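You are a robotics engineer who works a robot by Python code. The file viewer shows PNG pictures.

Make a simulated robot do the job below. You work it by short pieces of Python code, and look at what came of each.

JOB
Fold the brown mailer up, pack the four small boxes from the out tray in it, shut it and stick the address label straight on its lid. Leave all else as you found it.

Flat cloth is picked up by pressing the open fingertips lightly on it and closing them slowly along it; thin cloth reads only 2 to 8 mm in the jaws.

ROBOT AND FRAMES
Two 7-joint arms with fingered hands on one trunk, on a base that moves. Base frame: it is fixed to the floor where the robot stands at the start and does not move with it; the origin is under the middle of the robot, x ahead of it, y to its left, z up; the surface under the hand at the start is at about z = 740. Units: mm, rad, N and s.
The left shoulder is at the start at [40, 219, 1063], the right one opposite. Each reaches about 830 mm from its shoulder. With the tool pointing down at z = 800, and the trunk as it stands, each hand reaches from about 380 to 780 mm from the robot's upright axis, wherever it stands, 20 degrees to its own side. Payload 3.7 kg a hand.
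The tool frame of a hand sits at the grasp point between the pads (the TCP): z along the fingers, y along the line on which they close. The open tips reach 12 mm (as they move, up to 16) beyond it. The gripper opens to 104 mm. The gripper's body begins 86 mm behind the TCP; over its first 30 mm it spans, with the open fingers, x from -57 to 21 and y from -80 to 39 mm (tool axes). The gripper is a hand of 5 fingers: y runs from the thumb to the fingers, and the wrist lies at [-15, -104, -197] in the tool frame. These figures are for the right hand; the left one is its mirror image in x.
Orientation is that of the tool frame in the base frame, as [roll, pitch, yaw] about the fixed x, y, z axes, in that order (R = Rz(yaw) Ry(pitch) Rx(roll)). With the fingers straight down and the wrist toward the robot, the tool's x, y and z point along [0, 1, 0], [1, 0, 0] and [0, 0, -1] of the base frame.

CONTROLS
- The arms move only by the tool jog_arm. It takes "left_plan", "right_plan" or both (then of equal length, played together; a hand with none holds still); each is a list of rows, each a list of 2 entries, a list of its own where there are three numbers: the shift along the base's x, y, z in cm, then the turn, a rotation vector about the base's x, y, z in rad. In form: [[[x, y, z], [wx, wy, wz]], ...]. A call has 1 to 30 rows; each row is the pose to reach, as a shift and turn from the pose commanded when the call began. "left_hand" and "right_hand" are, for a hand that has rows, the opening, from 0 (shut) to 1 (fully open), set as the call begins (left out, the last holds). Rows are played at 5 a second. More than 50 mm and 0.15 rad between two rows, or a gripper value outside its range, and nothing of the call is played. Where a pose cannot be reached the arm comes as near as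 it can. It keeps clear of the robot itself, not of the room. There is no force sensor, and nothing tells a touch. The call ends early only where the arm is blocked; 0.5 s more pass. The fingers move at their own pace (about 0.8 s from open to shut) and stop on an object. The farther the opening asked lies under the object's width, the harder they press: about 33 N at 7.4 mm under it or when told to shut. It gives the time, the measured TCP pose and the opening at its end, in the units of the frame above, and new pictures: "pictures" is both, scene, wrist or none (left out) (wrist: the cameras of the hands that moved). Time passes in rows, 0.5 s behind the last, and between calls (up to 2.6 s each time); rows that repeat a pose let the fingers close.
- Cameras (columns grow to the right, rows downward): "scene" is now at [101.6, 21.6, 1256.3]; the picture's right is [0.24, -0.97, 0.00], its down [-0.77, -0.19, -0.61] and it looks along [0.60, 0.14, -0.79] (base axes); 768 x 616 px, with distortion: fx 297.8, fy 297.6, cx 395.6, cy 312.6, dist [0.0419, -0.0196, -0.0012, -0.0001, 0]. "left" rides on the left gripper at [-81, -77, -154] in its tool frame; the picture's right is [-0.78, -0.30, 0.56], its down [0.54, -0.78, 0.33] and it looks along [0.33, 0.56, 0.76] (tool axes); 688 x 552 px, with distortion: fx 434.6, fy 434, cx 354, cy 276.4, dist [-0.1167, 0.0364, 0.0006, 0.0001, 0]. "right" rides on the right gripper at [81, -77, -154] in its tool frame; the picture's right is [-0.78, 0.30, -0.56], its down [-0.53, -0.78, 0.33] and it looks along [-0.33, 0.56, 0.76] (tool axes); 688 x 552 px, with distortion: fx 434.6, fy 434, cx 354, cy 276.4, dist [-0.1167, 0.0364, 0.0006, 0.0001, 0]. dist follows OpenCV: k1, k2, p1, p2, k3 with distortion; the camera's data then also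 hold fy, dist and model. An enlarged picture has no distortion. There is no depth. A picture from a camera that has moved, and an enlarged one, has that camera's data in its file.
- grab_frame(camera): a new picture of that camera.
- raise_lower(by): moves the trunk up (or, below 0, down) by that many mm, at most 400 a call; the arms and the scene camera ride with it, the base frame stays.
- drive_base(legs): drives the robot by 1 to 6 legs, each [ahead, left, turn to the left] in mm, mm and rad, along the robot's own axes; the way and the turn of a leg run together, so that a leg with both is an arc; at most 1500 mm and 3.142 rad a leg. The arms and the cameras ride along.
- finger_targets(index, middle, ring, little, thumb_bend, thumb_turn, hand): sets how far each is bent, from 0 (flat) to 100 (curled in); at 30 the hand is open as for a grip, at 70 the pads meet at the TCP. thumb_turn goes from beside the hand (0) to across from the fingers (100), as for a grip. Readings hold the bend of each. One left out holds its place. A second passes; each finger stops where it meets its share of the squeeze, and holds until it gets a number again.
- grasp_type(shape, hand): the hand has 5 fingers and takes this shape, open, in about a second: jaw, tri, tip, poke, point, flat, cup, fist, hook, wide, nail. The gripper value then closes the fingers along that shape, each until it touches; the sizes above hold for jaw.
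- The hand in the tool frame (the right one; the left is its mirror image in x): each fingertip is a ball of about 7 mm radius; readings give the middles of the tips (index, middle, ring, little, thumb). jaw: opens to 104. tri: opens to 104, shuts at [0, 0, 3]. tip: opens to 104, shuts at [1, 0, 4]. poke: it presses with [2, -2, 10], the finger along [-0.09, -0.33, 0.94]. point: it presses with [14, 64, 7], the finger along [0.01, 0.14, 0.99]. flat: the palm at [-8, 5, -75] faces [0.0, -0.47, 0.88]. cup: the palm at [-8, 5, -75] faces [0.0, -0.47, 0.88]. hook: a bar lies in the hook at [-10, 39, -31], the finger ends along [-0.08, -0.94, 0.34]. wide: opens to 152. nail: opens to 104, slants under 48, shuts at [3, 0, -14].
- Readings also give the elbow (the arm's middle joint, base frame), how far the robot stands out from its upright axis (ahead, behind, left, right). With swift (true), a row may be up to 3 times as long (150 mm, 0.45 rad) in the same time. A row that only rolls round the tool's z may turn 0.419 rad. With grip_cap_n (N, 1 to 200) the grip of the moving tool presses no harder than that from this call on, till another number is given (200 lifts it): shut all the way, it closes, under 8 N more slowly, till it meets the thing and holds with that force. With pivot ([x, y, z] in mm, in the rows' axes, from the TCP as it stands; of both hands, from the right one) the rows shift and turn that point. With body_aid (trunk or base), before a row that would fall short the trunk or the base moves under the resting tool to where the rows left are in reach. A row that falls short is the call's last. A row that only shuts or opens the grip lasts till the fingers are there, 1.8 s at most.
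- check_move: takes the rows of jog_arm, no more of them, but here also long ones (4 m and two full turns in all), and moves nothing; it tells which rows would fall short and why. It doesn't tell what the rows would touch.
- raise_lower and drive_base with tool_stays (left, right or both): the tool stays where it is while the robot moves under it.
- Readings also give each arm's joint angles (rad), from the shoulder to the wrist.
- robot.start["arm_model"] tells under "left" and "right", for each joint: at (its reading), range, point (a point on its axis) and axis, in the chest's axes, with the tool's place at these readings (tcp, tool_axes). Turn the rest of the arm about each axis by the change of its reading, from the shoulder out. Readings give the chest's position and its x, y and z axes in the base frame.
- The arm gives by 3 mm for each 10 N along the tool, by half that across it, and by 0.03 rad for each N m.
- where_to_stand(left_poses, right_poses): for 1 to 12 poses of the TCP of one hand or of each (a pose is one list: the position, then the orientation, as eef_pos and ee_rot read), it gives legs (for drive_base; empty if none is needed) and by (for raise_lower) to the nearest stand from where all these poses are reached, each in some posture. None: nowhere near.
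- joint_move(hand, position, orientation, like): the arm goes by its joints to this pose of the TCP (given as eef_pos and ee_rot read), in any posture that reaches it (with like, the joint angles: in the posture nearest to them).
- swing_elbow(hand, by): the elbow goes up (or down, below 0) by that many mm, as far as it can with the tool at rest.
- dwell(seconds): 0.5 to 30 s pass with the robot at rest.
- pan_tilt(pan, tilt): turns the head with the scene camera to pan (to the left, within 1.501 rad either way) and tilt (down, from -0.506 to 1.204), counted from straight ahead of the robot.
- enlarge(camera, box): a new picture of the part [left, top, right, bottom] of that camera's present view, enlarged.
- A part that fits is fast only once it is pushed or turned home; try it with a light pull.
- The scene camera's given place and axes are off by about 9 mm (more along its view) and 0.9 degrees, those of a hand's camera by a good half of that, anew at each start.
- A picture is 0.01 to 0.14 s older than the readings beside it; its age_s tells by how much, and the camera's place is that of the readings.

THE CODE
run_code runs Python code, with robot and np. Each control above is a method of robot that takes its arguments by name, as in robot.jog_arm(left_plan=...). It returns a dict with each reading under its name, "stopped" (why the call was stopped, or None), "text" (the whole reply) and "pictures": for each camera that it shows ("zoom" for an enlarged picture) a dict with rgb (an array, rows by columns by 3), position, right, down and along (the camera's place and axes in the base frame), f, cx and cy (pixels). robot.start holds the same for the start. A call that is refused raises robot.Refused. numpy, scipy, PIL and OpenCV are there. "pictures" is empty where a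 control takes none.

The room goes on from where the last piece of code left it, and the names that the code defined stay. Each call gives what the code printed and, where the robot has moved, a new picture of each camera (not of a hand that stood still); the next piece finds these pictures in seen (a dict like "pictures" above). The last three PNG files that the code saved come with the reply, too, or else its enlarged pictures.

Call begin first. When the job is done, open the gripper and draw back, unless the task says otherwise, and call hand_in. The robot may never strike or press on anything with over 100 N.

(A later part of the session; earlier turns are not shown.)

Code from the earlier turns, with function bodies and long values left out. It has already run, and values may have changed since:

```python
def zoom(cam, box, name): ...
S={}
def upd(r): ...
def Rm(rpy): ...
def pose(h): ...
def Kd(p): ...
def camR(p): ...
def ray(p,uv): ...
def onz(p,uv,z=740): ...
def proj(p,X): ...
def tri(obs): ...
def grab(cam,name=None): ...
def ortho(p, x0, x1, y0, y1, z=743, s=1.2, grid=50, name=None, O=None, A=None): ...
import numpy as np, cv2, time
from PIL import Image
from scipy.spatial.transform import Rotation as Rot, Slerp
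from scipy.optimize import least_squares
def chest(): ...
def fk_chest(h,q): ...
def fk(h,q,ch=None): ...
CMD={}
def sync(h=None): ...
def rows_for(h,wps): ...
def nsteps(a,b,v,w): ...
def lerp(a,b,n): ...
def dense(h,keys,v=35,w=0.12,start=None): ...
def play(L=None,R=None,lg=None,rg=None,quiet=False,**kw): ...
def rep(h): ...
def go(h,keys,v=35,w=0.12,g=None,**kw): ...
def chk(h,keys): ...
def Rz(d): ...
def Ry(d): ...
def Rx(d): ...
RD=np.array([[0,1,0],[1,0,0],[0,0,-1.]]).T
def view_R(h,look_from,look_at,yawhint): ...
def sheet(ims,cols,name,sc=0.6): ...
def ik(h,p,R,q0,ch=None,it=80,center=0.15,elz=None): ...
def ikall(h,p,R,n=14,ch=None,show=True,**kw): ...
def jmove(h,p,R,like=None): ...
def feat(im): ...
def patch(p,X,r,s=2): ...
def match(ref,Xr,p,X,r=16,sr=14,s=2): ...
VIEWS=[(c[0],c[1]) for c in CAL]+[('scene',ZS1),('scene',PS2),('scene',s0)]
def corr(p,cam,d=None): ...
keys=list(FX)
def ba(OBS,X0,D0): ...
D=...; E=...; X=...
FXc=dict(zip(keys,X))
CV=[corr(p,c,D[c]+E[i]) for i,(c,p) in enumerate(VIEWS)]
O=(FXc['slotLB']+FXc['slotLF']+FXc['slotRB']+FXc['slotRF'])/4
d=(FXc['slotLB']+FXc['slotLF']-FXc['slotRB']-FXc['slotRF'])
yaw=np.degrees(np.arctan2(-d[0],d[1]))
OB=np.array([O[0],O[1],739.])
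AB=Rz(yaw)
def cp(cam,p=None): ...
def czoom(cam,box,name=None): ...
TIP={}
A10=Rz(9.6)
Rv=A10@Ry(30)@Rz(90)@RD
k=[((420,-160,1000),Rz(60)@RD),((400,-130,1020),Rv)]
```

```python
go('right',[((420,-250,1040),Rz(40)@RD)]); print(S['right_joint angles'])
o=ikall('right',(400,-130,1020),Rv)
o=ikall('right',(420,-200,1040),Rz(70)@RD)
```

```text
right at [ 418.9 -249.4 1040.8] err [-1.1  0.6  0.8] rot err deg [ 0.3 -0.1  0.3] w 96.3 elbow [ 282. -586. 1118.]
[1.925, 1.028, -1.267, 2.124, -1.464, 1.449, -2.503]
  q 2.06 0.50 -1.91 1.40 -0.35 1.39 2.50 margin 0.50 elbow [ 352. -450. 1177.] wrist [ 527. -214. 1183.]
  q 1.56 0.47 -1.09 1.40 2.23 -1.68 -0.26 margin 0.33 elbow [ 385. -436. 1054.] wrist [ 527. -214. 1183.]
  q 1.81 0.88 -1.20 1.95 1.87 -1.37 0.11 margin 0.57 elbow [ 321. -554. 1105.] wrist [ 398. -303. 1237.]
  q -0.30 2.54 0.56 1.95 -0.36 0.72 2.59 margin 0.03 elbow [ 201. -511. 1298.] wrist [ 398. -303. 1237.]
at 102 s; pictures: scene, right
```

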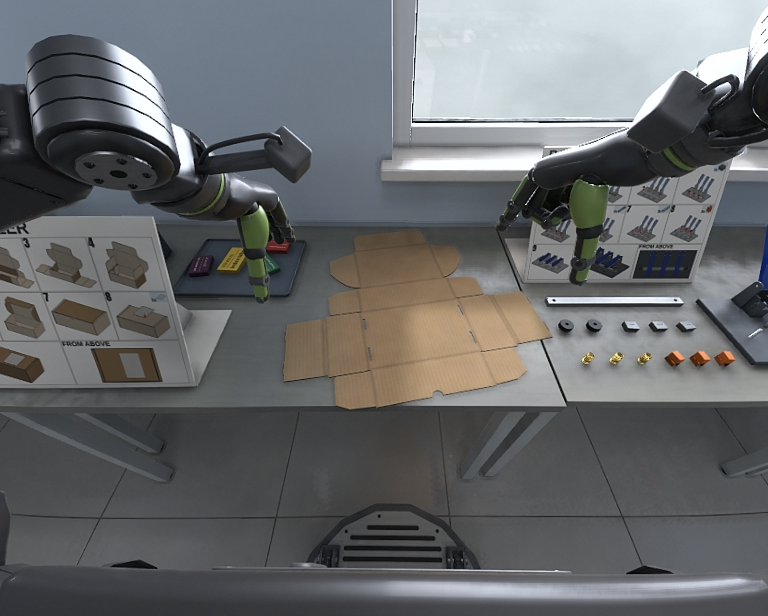

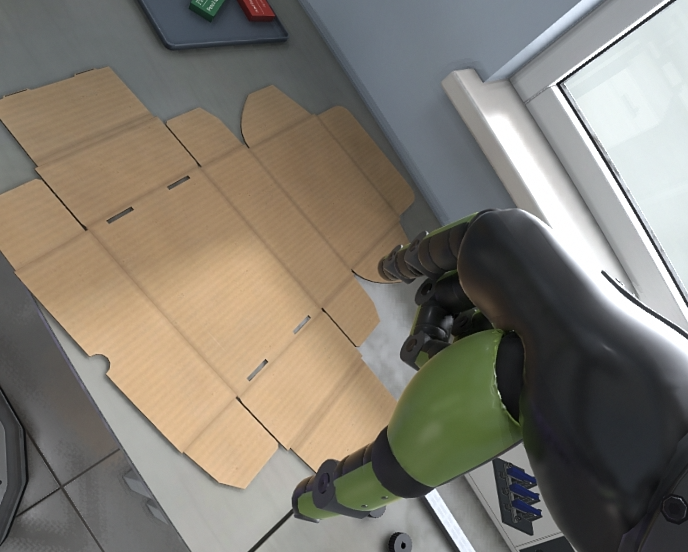

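```python
q0=np.array(S['right_joint angles']); q1=np.array([1.81,0.88,-1.2,1.95,1.87,-1.37,0.11])
qm=np.array([1.5,0.95,-1.45,1.7,0.2,0.0,-1.2])
for t in (0,.5,1):
    p,R,pts,_=fk('right',q0+(qm-q0)*t); print(p,pts[3],pts[5])
for t in (.5,1):
    p,R,pts,_=fk('right',qm+(q1-qm)*t); print(p,pts[3],pts[5])
p,R,_,_=fk('right',qm); jmove('right',p,R,like=qm)
p,R,_,_=fk('right',q1); jmove('right',p,R,like=q1)
```

```text
[ 419.  -249.4 1041.8] [ 285.2 -588.5 1116.1] [ 348.5 -329.3 1238.5]
[ 408.9 -113.8 1136.9] [ 304.9 -577.5 1079.1] [ 442.9 -333.1 1164.9]
[ 668.5 -195.1 1091.4] [ 315.5 -567.7 1036.3] [ 509.6 -348.4 1055.8]
[ 642.4 -209.3 1074.7] [ 321.6 -559.7 1070.5] [ 465.4 -318.8 1156.6]
[ 417.5 -197.7 1042.4] [ 321.4 -552.7 1106.4] [ 395.9 -301.8 1239.2]
Traceback (most recent call last):
  File "code23", line 7, in <module>
    p,R,_,_=fk('right',qm); jmove('right',p,R,like=qm)
                            ~~~~~^^^^^^^^^^^^^^^^^^^^^
Refused: it found no way there; nothing moved
at 104 s; pictures: scene
```

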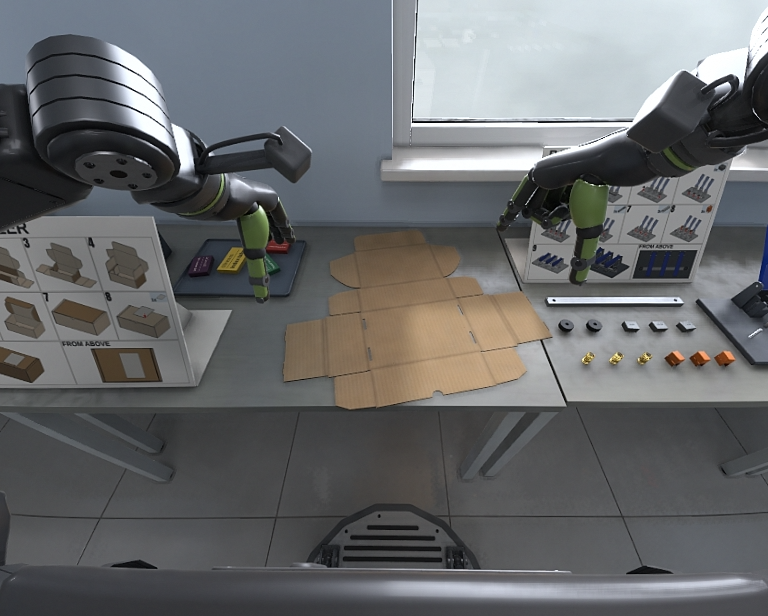

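```python
seq=[[1.7,0.95,-1.4,1.9,-1.464,0.7,-2.4],[1.55,0.95,-1.45,1.75,-1.3,0.15,-2.3],[1.55,0.95,-1.45,1.75,1.5,-0.15,0.4],[1.7,0.9,-1.35,1.85,1.7,-0.7,0.25],list(q1)]
for qq in seq:
    p,R,pts,_=fk('right',qq); print(p,pts[3],pts[5],p+R@np.array([81,-77,-154]))
for qq in seq:
    p,R,_,_=fk('right',qq); jmove('right',p,R,like=qq)
```

```text
[ 504.2 -133.7 1034.7] [ 313.7 -568.1 1077.2] [ 449.2 -317.9 1149. ] [ 412.4 -219.5 1177.5]
[ 582.7 -132.7 1066.2] [ 315.9 -567.6 1046.3] [ 497.5 -339.1 1077.2] [ 487.  -268.3 1159.2]
[ 602.9 -145.6 1039. ] [ 315.9 -567.6 1046.3] [ 497.5 -339.2 1077.2] [ 452.1 -243.3 1101.8]
[ 517.7 -128.4 1048.7] [ 323.5 -556.1 1079.8] [ 455.5 -308.5 1165.8] [ 393.  -219.6 1159.8]
[ 417.5 -197.7 1042.4] [ 321.4 -552.7 1106.4] [ 395.9 -301.8 1239.2] [ 314.7 -243.9 1195.7]
right jmove None [ 504.6 -133.9 1034.9] [1.64, 0.95, -1.32, 1.9, -1.48, 0.74, -2.4] elbow [318.0, -564.4, 1067.6]
right jmove None [ 582.2 -133.4 1062.9] [1.56, 0.96, -1.48, 1.76, -1.25, 0.13, -2.34] elbow [313.4, -569.1, 1048.9]
right jmove None [ 603.8 -147.9 1040.7] [1.47, 0.95, -1.34, 1.75, 1.51, -0.2, 0.35] elbow [315.6, -567.9, 1036.0]
right jmove None [ 519.2 -129.7 1051.6] [1.68, 0.91, -1.33, 1.85, 1.7, -0.71, 0.24] elbow [322.1, -555.9, 1079.5]
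right jmove None [ 417.3 -198.7 1044.2] [1.85, 0.9, -1.25, 1.95, 1.9, -1.34, 0.09] elbow [313.0, -557.2, 1111.5]
at 117 s; pictures: scene, right
```

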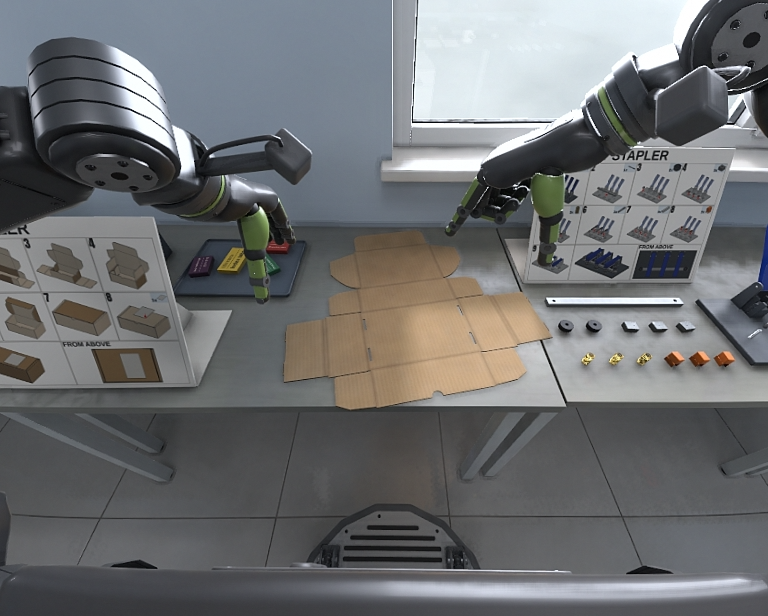

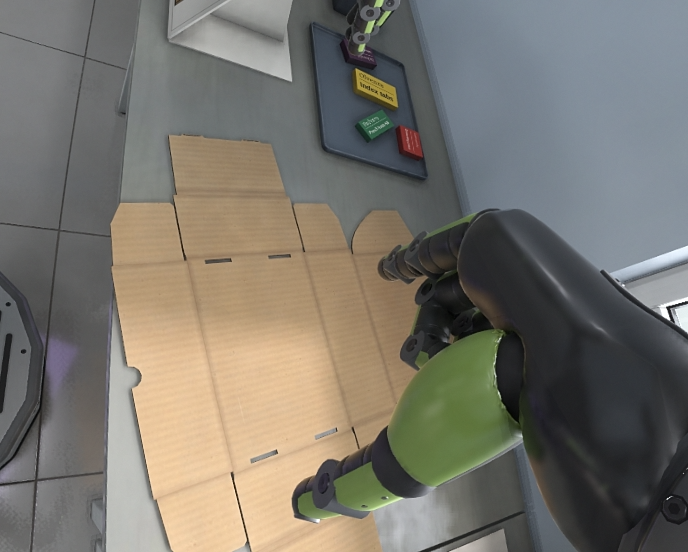

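```python
go('right',[((400,-130,1020),Rv)])
def shape(h,s,g=None):
    upd(robot.grasp_type(shape=s,hand=h)); upd(robot.dwell(seconds=1.5))
    if g is not None: grip(h,g)
def grip(h,g,n=4,**kw):
    d=[CMD[h]]*n
    return play(L=d,lg=g,quiet=True,**kw) if h=='left' else play(R=d,rg=g,quiet=True,**kw)
def fing(h,wait=1.0,**kw):
    upd(robot.finger_targets(hand=h,**kw))
    if wait: upd(robot.dwell(seconds=wait))
def prof(label):
    p,R=pose('right'); sc=cp('scene'); uv=proj(sc,p+R@np.array([0,0,-70]))[0]
    z=czoom('scene',[uv[0]-150,max(0,uv[1]-130),uv[0]+150,max(0,uv[1]-130)+240])
    A=np.array([-R[:,2],R[:,1],np.cross(-R[:,2],R[:,1])]).T
    im=ortho(z,-30,190,-130,120,z=0,s=1.8,grid=25,O=p+R[:,0]*5,A=A)
    cv2.putText(im,label,(40,40),0,0.7,(255,0,0),2); print(label,S['right_bend'],S['right_fingertips'],S['right_grip_width']); return im
ims=[]
grip('right',0.3,8); ims.append(prof('nail .3'))
zoom('right',[250,200,480,440],'b.png')
shape('right','jaw'); ims.append(prof('jaw'))
grip('right',0.0,8); ims.append(prof('jaw shut'))
for s in ('poke','point','flat'):
    shape('right',s); ims.append(prof(s))
sheet(ims,3,'a.png',sc=1)
```

```text
right at [ 400.6 -129.9 1021.3] err [0.6 0.1 1.3] rot err deg [-0.   0.1 -0.2] w 96.2 elbow [ 379. -447. 1075.]
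nail .3 [70.0, 93.0, 95.0, 96.0, 50.0, 100.0] [[1.6, 22.6, -14.2], [-9.3, -3.8, -47.0], [-25.2, -7.0, -56.5], [-36.1, -8.4, -61.8], [1.1, -23.1, -15.0]] 30.7
jaw [31.0, 30.0, 30.0, 31.0, 30.0, 97.0] [[5.7, 57.0, 3.0], [-11.5, 58.7, 3.5], [-26.6, 59.8, -0.4], [-43.3, 58.2, -18.4], [0.8, -60.4, 1.9]] 103.2
jaw shut [39.0, 72.0, 58.0, 58.0, 77.0, 100.0] [[4.8, 42.6, 6.6], [-10.7, -1.6, 2.3], [-26.6, 24.2, 0.4], [-43.1, 24.6, -11.8], [2.9, 10.7, -4.4]] 21.1
poke [71.0, 93.0, 95.0, 96.0, 100.0, 100.0] [[2.8, 0.3, 2.8], [-9.5, -4.5, -47.1], [-24.6, -7.1, -55.5], [-38.0, -9.3, -61.8], [6.1, -3.2, -41.5]] 0.3
point [29.0, 100.0, 100.0, 100.0, 99.0, 87.0] [[13.1, 58.9, 3.3], [-9.0, -7.8, -57.8], [-25.9, -9.7, -62.9], [-37.5, -9.9, -66.7], [17.4, 31.0, -26.8]] 0.3
flat [2.0, 0.0, 0.0, 1.0, 70.0, 0.0] [[11.9, 92.5, -19.7], [-11.8, 106.3, -19.1], [-32.6, 97.3, -23.4], [-55.2, 74.9, -36.0], [37.6, 58.3, -47.5]] 0.3
at 142 s; pictures: scene, right, b.png, a.png
```

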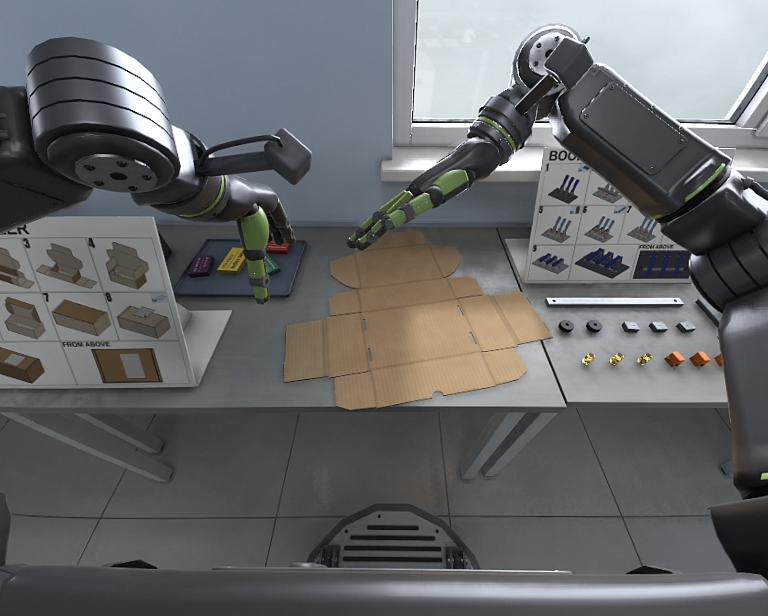

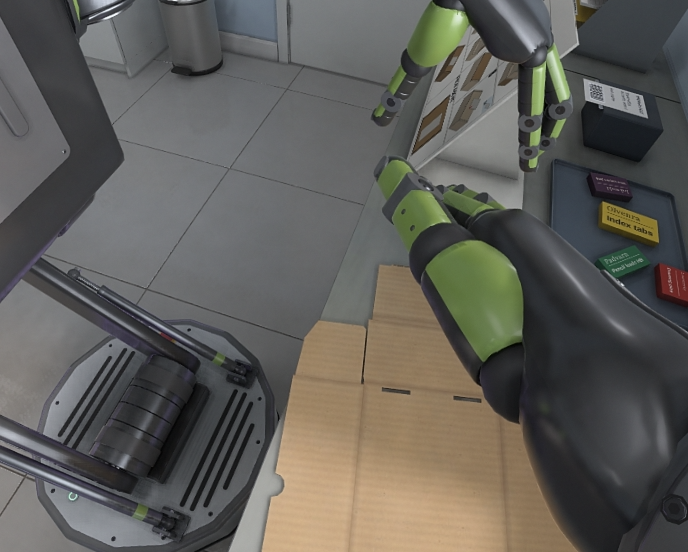

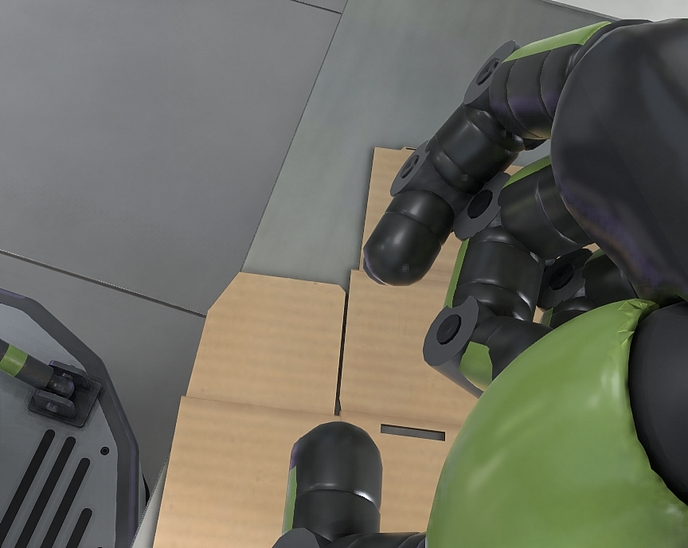

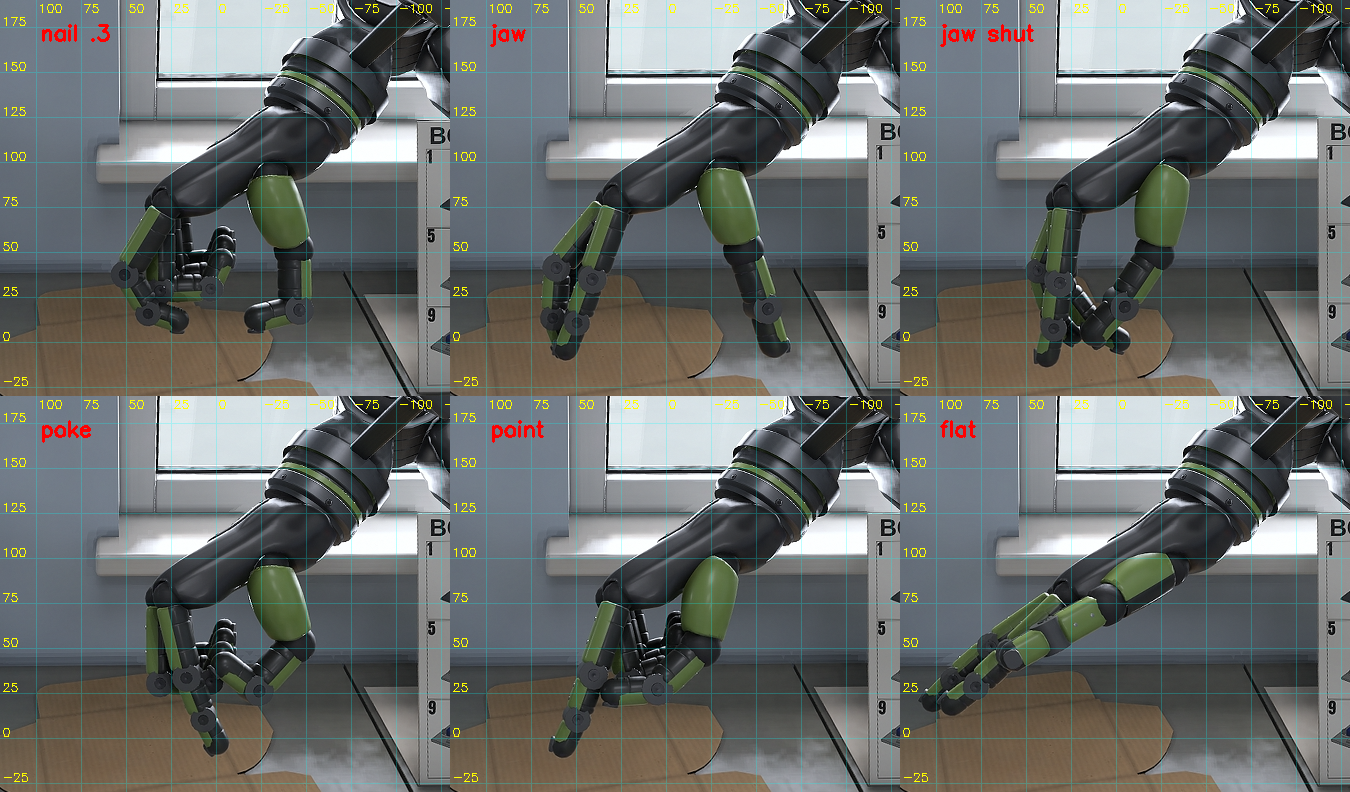

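```python
shape('right','jaw')
go('right',[((420,-250,1000),Rz(50)@RD)])
sc=cp('scene')
zz=czoom('scene',[150,190,620,450])
OT=np.array([376.,-395,740]); AT=Rz(9.7)
ortho(zz,-60,600,-150,850,z=0,s=1.1,grid=50,O=OT,A=AT,name='a.png');
```

```text
right at [ 421.  -251.6  999.8] err [ 1.  -1.6 -0.2] rot err deg [-0.   0.2 -0.1] w 99.3 elbow [ 276. -598. 1093.]
at 147 s; pictures: scene, right, a.png
```

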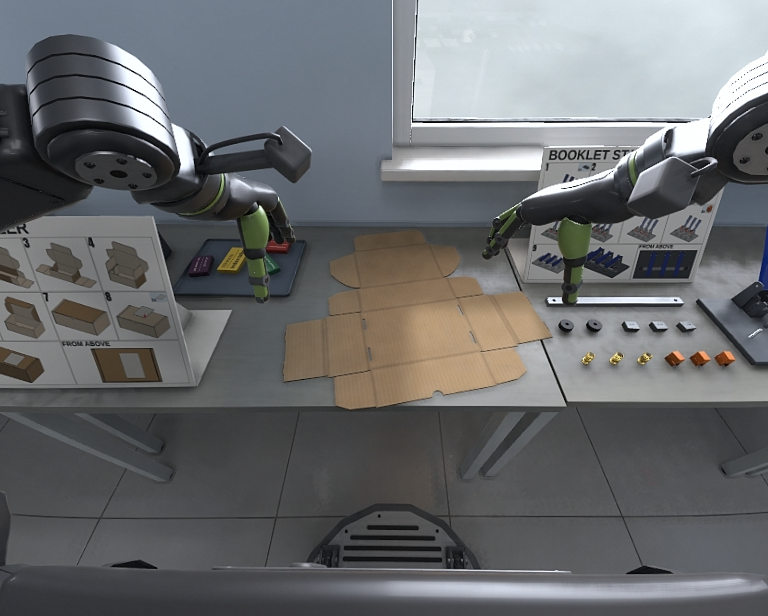

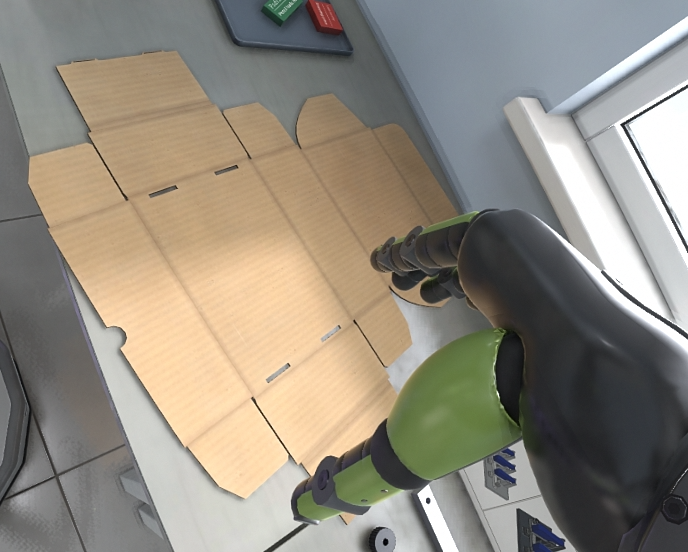

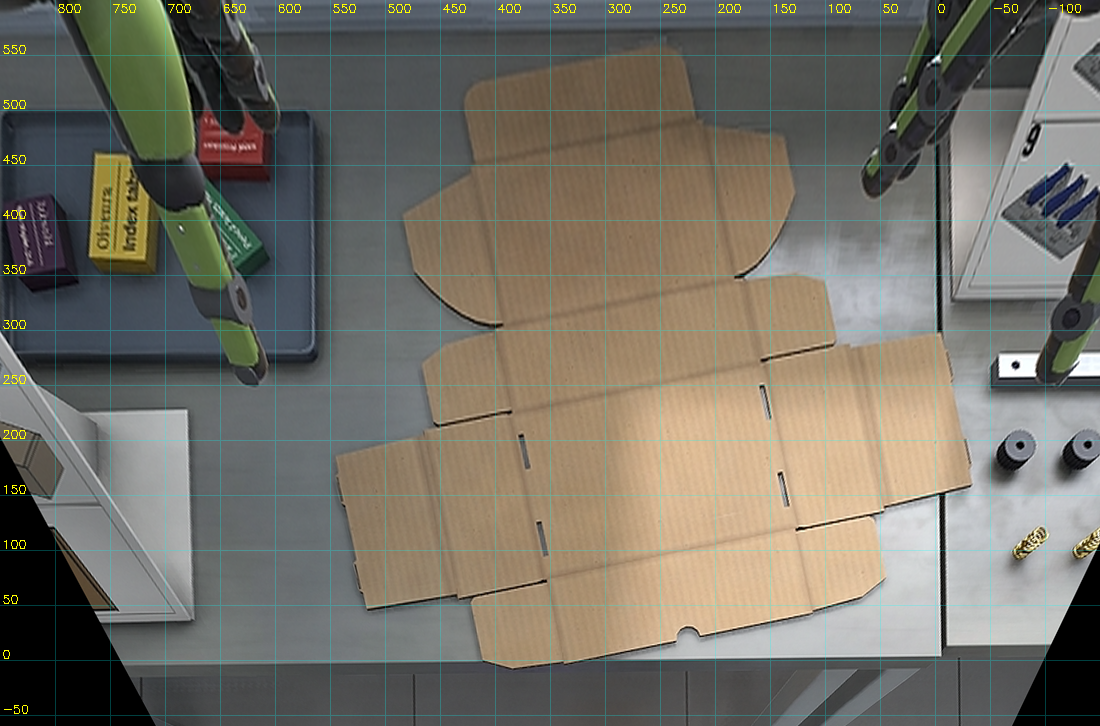

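```python
OT=OT+AT@np.array([4,-5,0.]); AT=Rz(10.3)
lib=r'''
def T2W(p): return OT+AT@np.array(p,float)
def W2T(p): return (np.array(p,float)-OT)@AT
BOX=dict(u=171.,v=257.,yaw=11.2)
def BF(b=None):
    b=b or BOX
    return T2W([b['u'],b['v'],b.get('z',0)]), AT@Rz(b['yaw'])@Ry(b.get('pitch',0))@Rx(b.get('roll',0))
def B2W(p): O,A=BF(); return np.array(p,float)@A.T+O
def W2B(p): O,A=BF(); return (np.array(p,float)-O)@A
def BR(R): return BF()[1]@R
# panel: parent, hinge point, hinge axis, polygon (flat coordinates)
def mir(P): return [(x,-y) for x,y in P]
earF=[(-80,114.5),(-153,114.5),(-150,162),(-137,186),(-80,186)]; earB=[(-x,y) for x,y in earF]
dust=[(156,106),(298,106),(273,176),(220,176),(198,163),(178,148),(163,129)]
inner=[(-73,203),(73,203),(70,280),(54,280),(53,283),(27,283),(26,280),(-26,280),(-27,283),(-53,283),(-54,280),(-70,280)]
PAN={'base':(None,None,None,[(-76,-118),(76,-118),(76,118),(-76,118)]),
'F':('base',(-76,0),(0,1,0),[(-76,-114.5),(-76,114.5),(-155,114.5),(-155,11),(-147,6),(-147,-6),(-155,-11),(-155,-114.5)]),
'B':('base',(76,0),(0,-1,0),[(76,-114.5),(76,114.5),(154,114.5),(154,-114.5)]),
'lid':('B',(154,0),(0,-1,0),[(154,-106),(154,106),(301,106),(301,-106)]),
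'tuck':('lid',(301,0),(0,-1,0),[(301,-102),(301,102),(356,102),(370,96),(376,82),(376,-82),(370,-96),(356,-102)])}
for s,sg,m in (('L',1,lambda P:P),('R',-1,mir)):
    PAN['eF'+s]=('F',(0,114.5*sg),(sg,0,0),m(earF)); PAN['eB'+s]=('B',(0,114.5*sg),(sg,0,0),m(earB))
    PAN['d'+s]=('lid',(0,106*sg),(sg,0,0),m(dust))
    PAN['S'+s]=('base',(0,118*sg),(sg,0,0),m([(-77.5,118),(77.5,118),(77.5,197),(-77.5,197)]))
    PAN['T'+s]=('S'+s,(0,197*sg),(sg,0,0),m([(-73,197),(73,197),(73,203),(-73,203)]))
    PAN['I'+s]=('T'+s,(0,203*sg),(sg,0,0),m(inner))
ANG={k:0. for k in PAN}
def pT(k,ang=None):
    ang=ang or ANG
    par,hp,ax,_=PAN[k]
    if par is None: return np.eye(3),np.zeros(3)
    R0,t0=pT(par,ang); c=np.array([hp[0],hp[1],1.]); Ri=Rot.from_rotvec(np.array(ax)*np.radians(ang[k])).as_matrix()
    return R0@Ri, R0@(c-Ri@c)+t0
def ppt(k,xy,h=1.,ang=None):
    R,t=pT(k,ang); xy=np.array(xy,float).reshape(-1,2)
    return np.c_[xy,np.full(len(xy),h)]@R.T+t
def overlay(p,name=None,ang=None,col=(255,0,0),only=None,pts=None,box=None):
    im=np.ascontiguousarray(p['rgb']).copy(); O,A=BF(box)
    for k in (only or PAN):
        P=ppt(k,PAN[k][3],1.5,ang)@A.T+O
        Q=np.concatenate([np.linspace(P[i],P[(i+1)%len(P)],6,endpoint=False) for i in range(len(P))])
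        c=(Q-p['position'])@camR(p); ok=(c[:,2]>20)&(np.hypot(c[:,0],c[:,1])<1.7*c[:,2])
        uv=proj(p,Q)
        for i in range(len(Q)):
            j=(i+1)%len(Q)
            if ok[i] and ok[j]: cv2.line(im,tuple((uv[i]*16).astype(int)),tuple((uv[j]*16).astype(int)),col,1,cv2.LINE_AA,4)
    if pts is not None:
        for uv in proj(p,pts): cv2.circle(im,tuple(uv.astype(int)),3,(0,255,255),1)
    if name: Image.fromarray(im).save(name)
    return im
def tips(h):
    p,R=pose(h); return np.array(S[h+'_fingertips'])@R.T+p
def boxzoom(name=None,pad=1.0,c=(0,0,40),r=300):
    sc=cp('scene'); uv=proj(sc,B2W(c))[0]; d=np.linalg.norm(B2W(c)-sc['position']); w=r*sc['f']/d
    b=[max(0,uv[0]-w),max(0,uv[1]-0.8*w),min(768,uv[0]+w),min(616,uv[1]+0.8*w)]
    return czoom('scene',b,name)
'''
open('lib3.py','w').write(lib); exec(lib)
t=W2T([OB[0],OB[1],740]); BOX.update(u=t[0],v=t[1],yaw=yaw-10.3); print(BOX)
r=upd(robot.drive_base(legs=[[-110,0,0.012]])); sync(); print(S['robot x, y, heading'],W2T([*S['robot x, y, heading'][:2],740]))
Rd=BR(Rz(40)@RD@Rx(-1.0))
print(chk('right',[(B2W([30,0,100]),Rd),(B2W([30,0,12]),Rd)]))
go('right',[(B2W([30,0,100]),Rd),(B2W([30,0,22]),Rd)])
print(W2B(tips('right')))
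for z in (16,14,12,10.5):
    go('right',[(B2W([30,0,z]),Rd)],v=4); print(W2B(tips('right'))[:,2],S['right_bend'])
overlay(boxzoom(c=(80,0,0),r=350),'a.png');
```

```text
{'u': np.float64(170.15954833730294), 'v': np.float64(259.98395847246206), 'yaw': np.float64(11.256429133365508)}
[-109.7, -165.0, 0.181] [-440.7  318.2    0. ]
every row is in reach
right fingertips at the last pose, as now bent (base frame): [[552.0, -46.0, 750.0], [567.0, -54.0, 749.0], [582.0, -62.0, 753.0], [594.0, -71.0, 773.0], [501.0, -153.0, 749.0]]
right at [ 528.2 -100.2  761.8] err [-1.4  1.8 -0.2] rot err deg [-0.2 -0.1 -0. ] w 99.3 elbow [ 276. -405.  982.]
[[ 70.7  45.2  19.6]
 [ 82.   32.   19. ]
 [ 93.6  18.4  22.7]
 [100.2   5.8  42.4]
 [-16.6 -36.6  19.1]]
right at [ 528.6 -100.7  756.4] err [-1.   1.3  0.4] rot err deg [-0.1  0.1 -0.2] w 99.3 elbow [ 280. -405.  976.]
[14.3 13.6 17.2 36.8 13.7] [30.0, 30.0, 30.0, 31.0, 33.0, 97.0]
right at [ 529.8 -100.3  753.9] err [ 0.2  1.7 -0.1] rot err deg [-0.1  0.1 -0.2] w 99.3 elbow [ 276. -407.  978.]
[11.8 11.1 14.7 34.3 11.2] [30.0, 30.0, 30.0, 31.0, 33.0, 97.0]
right at [ 530.  -100.5  753.9] err [0.4 1.5 1.9] rot err deg [-0.1 -0.2 -0.1] w 98.7 elbow [ 276. -407.  978.]
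[12.  11.4 15.  34.7 11. ] [30.0, 31.0, 30.0, 31.0, 33.0, 97.0]
right at [ 529.9 -100.2  753.7] err [0.3 1.8 3.2] rot err deg [ 0.1 -0.2 -0. ] w 98.7 elbow [ 280. -404.  980.]
[11.9 11.3 14.9 34.6 11.6] [30.0, 31.0, 30.0, 31.0, 33.0, 97.0]
at 154 s; pictures: scene, right, left, a.png
```

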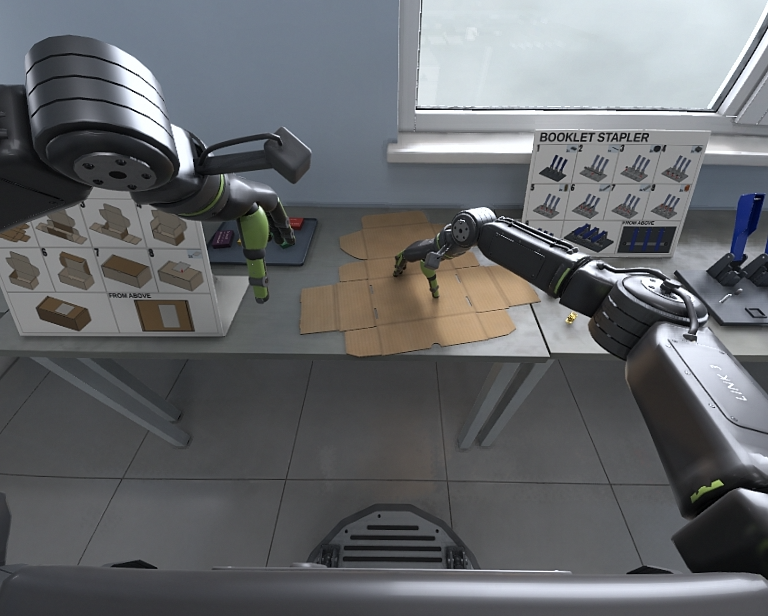

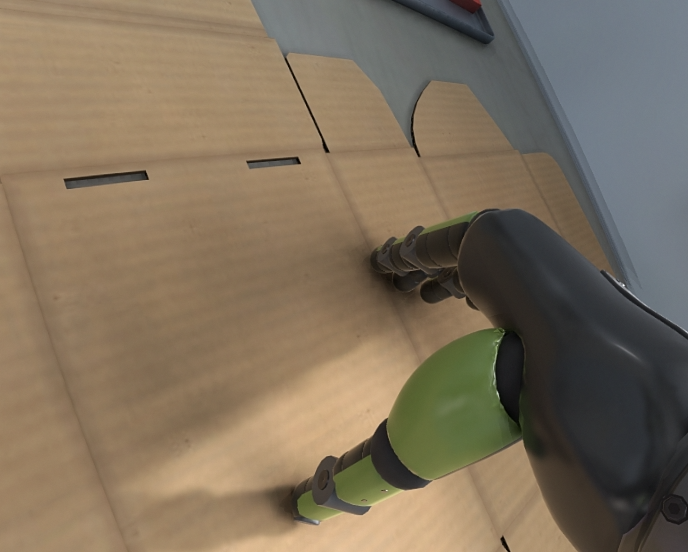

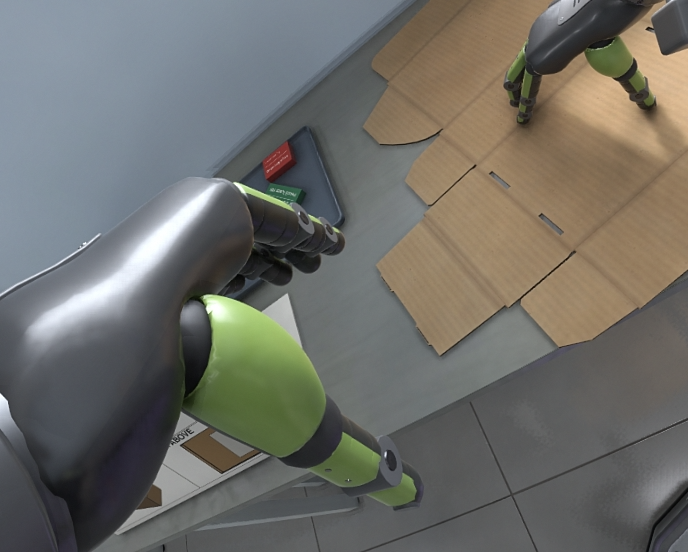

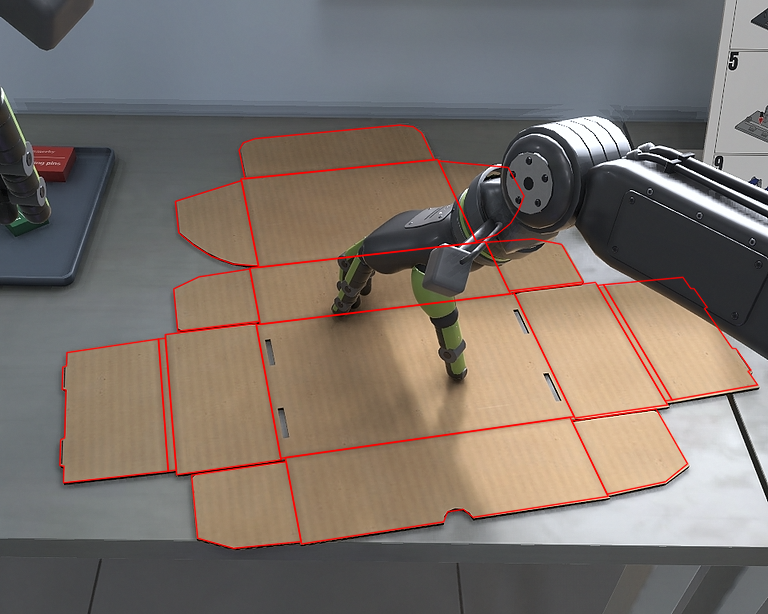

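```python
def carry(h,newbox,v=12,w=0.04):
    O0,A0=BF(); O1,A1=BF(newbox); p,R=CMD[h]
    go(h,[(O1+A1@(A0.T@(p-O0)),A1@A0.T@R)],v=v,w=w); BOX.update(newbox)
go('right',[(B2W([30,0,11.5]),Rd)],v=4)
carry('right',dict(u=130,v=300,yaw=5))
overlay(boxzoom(c=(80,0,0),r=350),'a.png');
```

```text
right at [ 530.  -100.4  753.6] err [0.4 1.6 2.1] rot err deg [ 0.1 -0.3 -0.1] w 98.7 elbow [ 280. -404.  980.]
right at [484.3 -71.8 752.9] err [0.3 1.1 1.4] rot err deg [ 0.4 -0.3  0. ] w 93.6 elbow [ 277. -416.  986.]
at 156 s; pictures: scene, right, a.png
```

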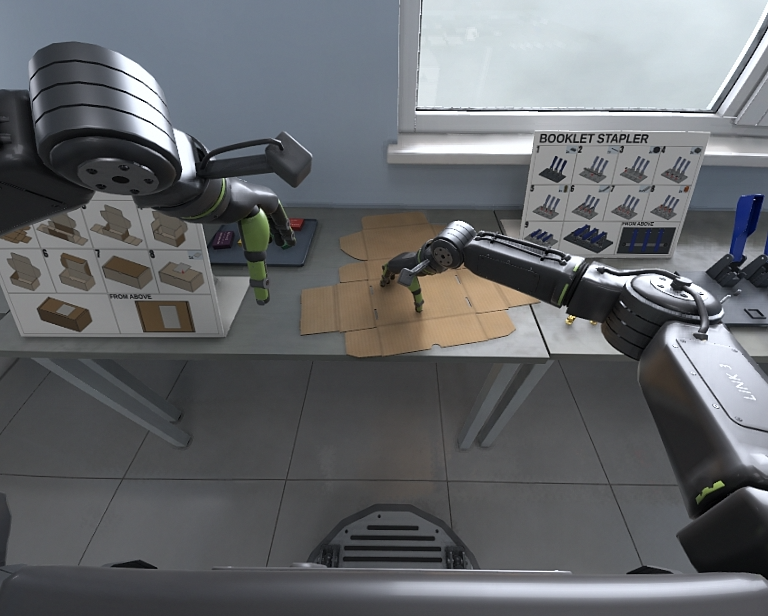

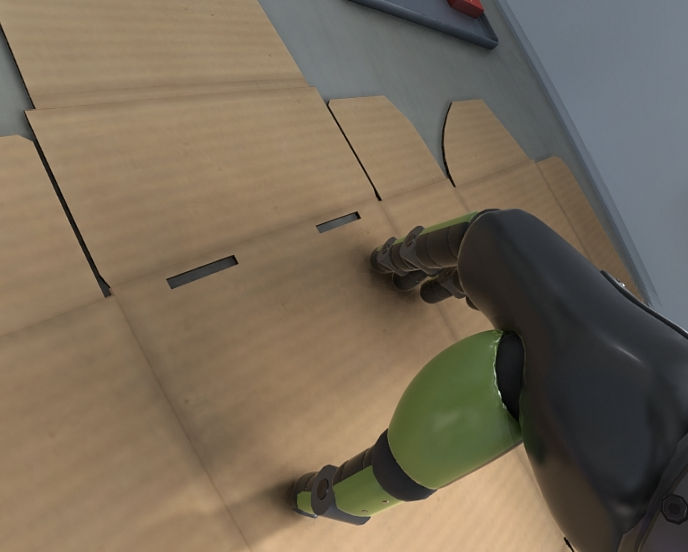

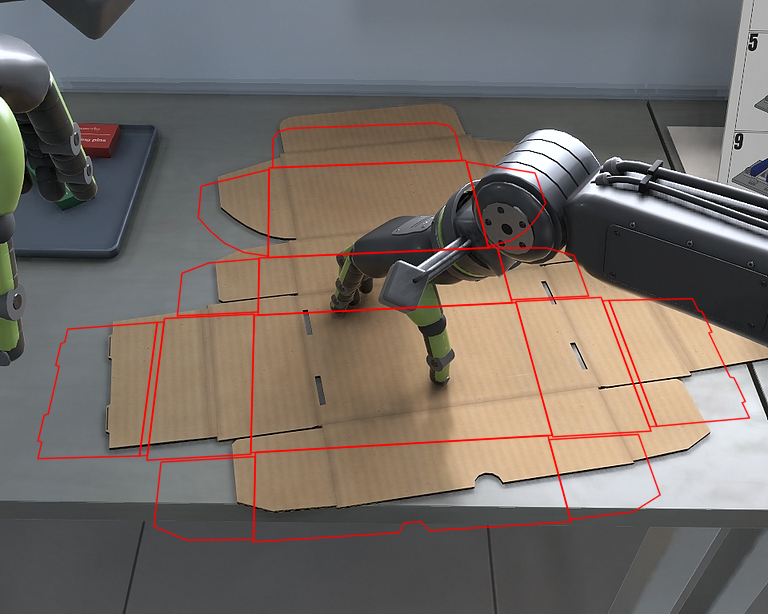

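```python
BOX.update(u=170.2,v=260.0,yaw=11.26)
p,R=CMD['right']; go('right',[(p+[0,0,50],R)])
fing('right',wait=2,index=8,middle=12,ring=8,little=0,thumb_bend=0,thumb_turn=20)
print(S['right_bend'],S['right_fingertips'])
Rd=BR(Rz(30)@RD)
def tipat(h,i,W,R): return np.array(W)-R@np.array(S[h+'_fingertips'][i])
ft=np.array(S['right_fingertips'])
print((ft@Rd.T))
```

```text
right at [484.1 -71.1 801.2] err [ 0.1  1.8 -0.3] rot err deg [-0.4  0.1 -0.2] w 98.1 elbow [ 282. -417. 1010.]
[8.0, 12.0, 8.0, 0.0, 6.0, 24.0] [[9.6, 85.9, -13.8], [-11.0, 89.7, -5.9], [-30.1, 87.8, -15.6], [-53.7, 77.4, -38.3], [97.8, -60.1, -64.3]]
[[  45.9   73.3   13.8]
 [  64.4   63.4    5.9]
 [  78.2   50.1   15.6]
 [  90.2   27.2   38.3]
 [-114.    13.7   64.3]]
at 162 s; pictures: scene, right
```

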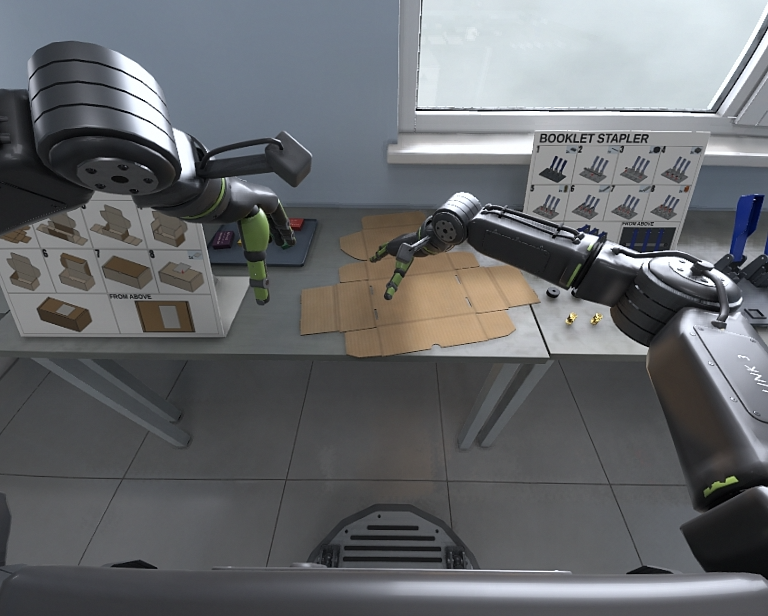

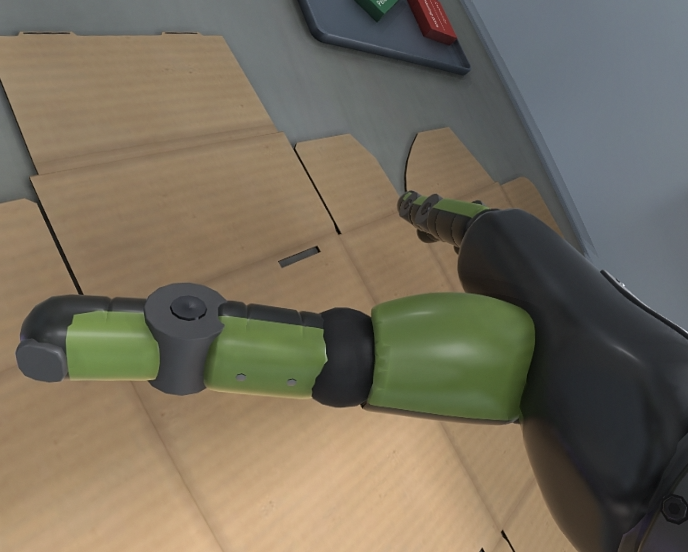

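```python
fing('right',wait=1,index=14,middle=7,ring=14)
print(S['right_bend'],S['right_fingertips'])
W=lambda z: tipat('right',1,B2W([60,0,z]),Rd)
p0=W(0)
go('right',[(p0+[0,0,50],Rd),(p0+[0,0,16],Rd)])
for z in (11,8,5):
    go('right',[(p0+[0,0,z],Rd)],v=4); print(W2B(tips('right'))[:,2],S['right_bend'])
p,R=CMD['right']; go('right',[(p+AT@[-30,20,0],R)],v=8)
overlay(boxzoom(c=(80,0,0),r=350),'a.png');
```

```text
[16.0, 7.0, 14.0, 0.0, 7.0, 24.0] [[8.3, 77.1, -6.7], [-11.6, 95.4, -10.8], [-29.7, 82.2, -10.0], [-53.7, 77.4, -38.3], [97.8, -60.1, -64.3]]
right at [ 487.5 -156.   746.3] err [-1.7  2.5  1.1] rot err deg [-0.1  0.2  0. ] w 158.4 elbow [ 264. -483.  983.]
right at [ 488.2 -157.7  739.6] err [-1.   0.8 -0.6] rot err deg [-0.1  0.1 -0. ] w 161.9 elbow [ 262. -484.  981.]
[10.3 10.2  9.4 37.7 64.1] [11.0, 7.0, 14.0, 0.0, 7.0, 24.0]
right at [ 487.4 -156.1  737.1] err [-1.8  2.4 -0.1] rot err deg [ 0.2 -0.1  0. ] w 161.9 elbow [ 261. -480.  980.]
[ 8.3  8.3  7.4 35.7 61.2] [11.0, 7.0, 14.0, 0.0, 7.0, 24.0]
right at [ 489.2 -156.1  736.9] err [0.  2.4 2.7] rot err deg [ 0.4 -0.8 -0. ] w 160.7 elbow [ 256. -482.  978.]
[ 8.4  8.1  7.2 36.6 59.7] [14.0, 7.0, 14.0, 0.0, 7.0, 24.0]
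right at [ 457.2 -140.5  737.9] err [1.1 3.7 3.7] rot err deg [ 0.6 -0.6 -0. ] w 162.0 elbow [ 259. -486.  982.]
at 169 s; pictures: scene, right, a.png
```

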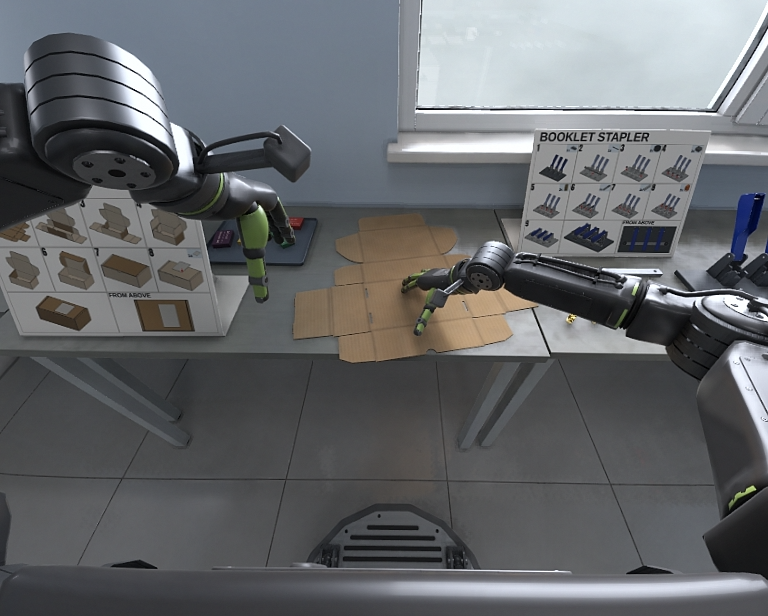

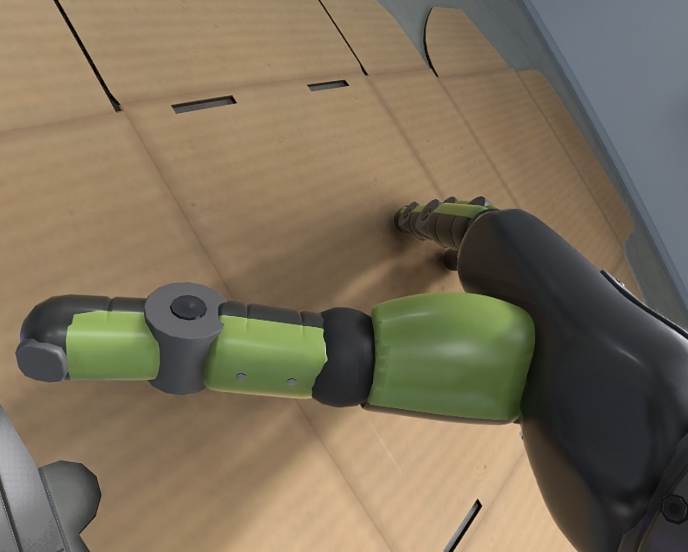

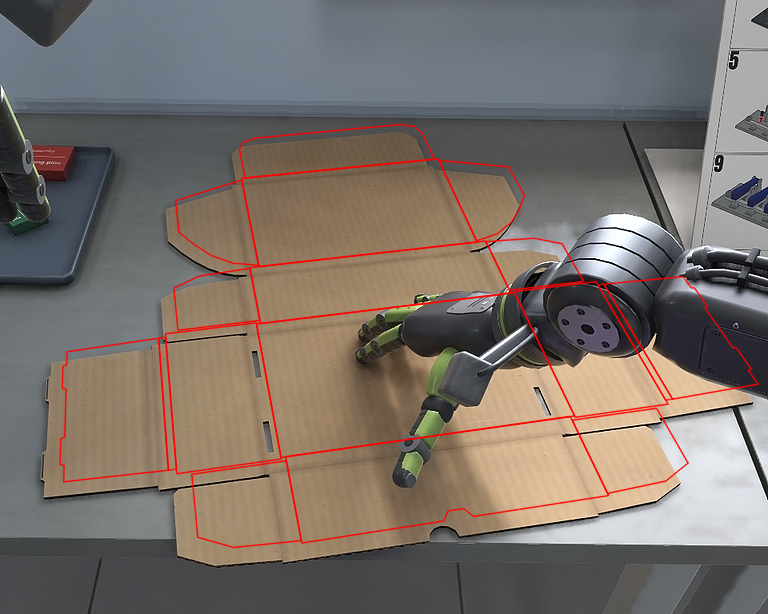

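```python
lib=r'''
def fit(obs,params,show=True):
    # obs: (pic,panel,(x,y),(u,v))
    def setp(x):
        for k,val in zip(params,x):
            (ANG if k in ANG else BOX)[k]=float(val)
    def f(x):
        setp(x); return np.concatenate([proj(p,B2W(ppt(k,xy,1.5)))[0]-np.array(uv) for p,k,xy,uv in obs])
    x0=[(ANG[k] if k in ANG else BOX.get(k,0.)) for k in params]
    s=least_squares(f,x0,loss='soft_l1',f_scale=2); r=f(s.x)
    if show: print({k:round(float(v),1) for k,v in zip(params,s.x)},'res',np.round(np.hypot(r[::2],r[1::2]),1))
def chroma(im):
    im=im.astype('f4')+6
    return (im[...,0]-im[...,2])/im.sum(-1)
def autoflat(p,panels,rng=45,show=True):
    # fits u,v,yaw to the outline of flat panels by colour
    C=cv2.GaussianBlur(chroma(p['rgb']),(0,0),0.8); M=np.clip((C-0.02)/0.10,0,1).astype('f4')
    ins=[];outs=[]
    from matplotlib.path import Path
    return
'''
lib=lib[:lib.index('def autoflat')]+r'''
def outline(panels):
    pts=[]
    polys=[np.array(PAN[k][3],'f4') for k in PAN if abs(sum(abs(ANG[j]) for j in chain(k)))<8]
    for k in panels:
        P=np.array(PAN[k][3],float); 
        for i in range(len(P)):
            a,b=P[i],P[(i+1)%len(P)]; L=np.linalg.norm(b-a)
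            if L<8: continue
            n=np.array([(b-a)[1],-(b-a)[0]])/L
            if cv2.pointPolygonTest(P.astype('f4'),tuple(((a+b)/2+n*1.).tolist()),False)>0: n=-n
            for t in np.arange(4,L-2,8):
                q=a+(b-a)*t/L
                if all(cv2.pointPolygonTest(PP,tuple((q+n*7).tolist()),False)<0 for PP in [np.array(PAN[j][3],'f4') for j in PAN]): pts.append((q,n))
    return np.array([a for a,b in pts]),np.array([b for a,b in pts])
def chain(k):
    out=[]
    while k and k!='base': out.append(k); k=PAN[k][0]
    return out
def autoflat(p,panels=None):
    from scipy.optimize import minimize
    from scipy.ndimage import map_coordinates
    Q,N=outline(panels or [k for k in PAN if k!='base'])
    M0=np.clip((chroma(p['rgb'])-0.02)/0.10,0,1).astype('f4')
    x=np.array([BOX['u'],BOX['v'],BOX['yaw']*4])
    for sg,d in ((12,14),(5,6),(2,3),(1,1.5)):
        M=cv2.GaussianBlur(M0,(0,0),sg)
        def c(x):
            O,A=BF(dict(u=x[0],v=x[1],yaw=x[2]/4)); s=0
            for sn in (-1,1):
                uv=proj(p,np.c_[Q+sn*d*N,np.full(len(Q),2.)]@A.T+O)
                s+=sn*map_coordinates(M,[uv[:,1],uv[:,0]],order=1,mode='nearest').mean()
            return s
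        r=minimize(c,x,method='Nelder-Mead',options=dict(initial_simplex=np.vstack([x,x+np.eye(3)*d]),xatol=0.05,fatol=1e-5)); x=r.x
    BOX.update(u=float(x[0]),v=float(x[1]),yaw=float(x[2]/4)); print('box',np.round(x/[1,1,4],1),'score %.2f'%-r.fun)
'''
open('lib4.py','w').write(lib); exec(lib)
autoflat(boxzoom(c=(80,0,0),r=350))
carry('right',dict(u=50,v=325,yaw=0),v=8,w=0.03)
z=boxzoom(c=(80,0,0),r=380); autoflat(z); overlay(z,'a.png');
```

```text
box [152.1 270.   10.7] score 0.50
right at [338.3 -99.8 737.2] err [-0.9  3.   3. ] rot err deg [ 0.7 -0.5  0.2] w 158.7 elbow [ 256. -473.  954.]
box [109.2 298.6   9.9] score 0.48
at 173 s; pictures: scene, right, a.png
```

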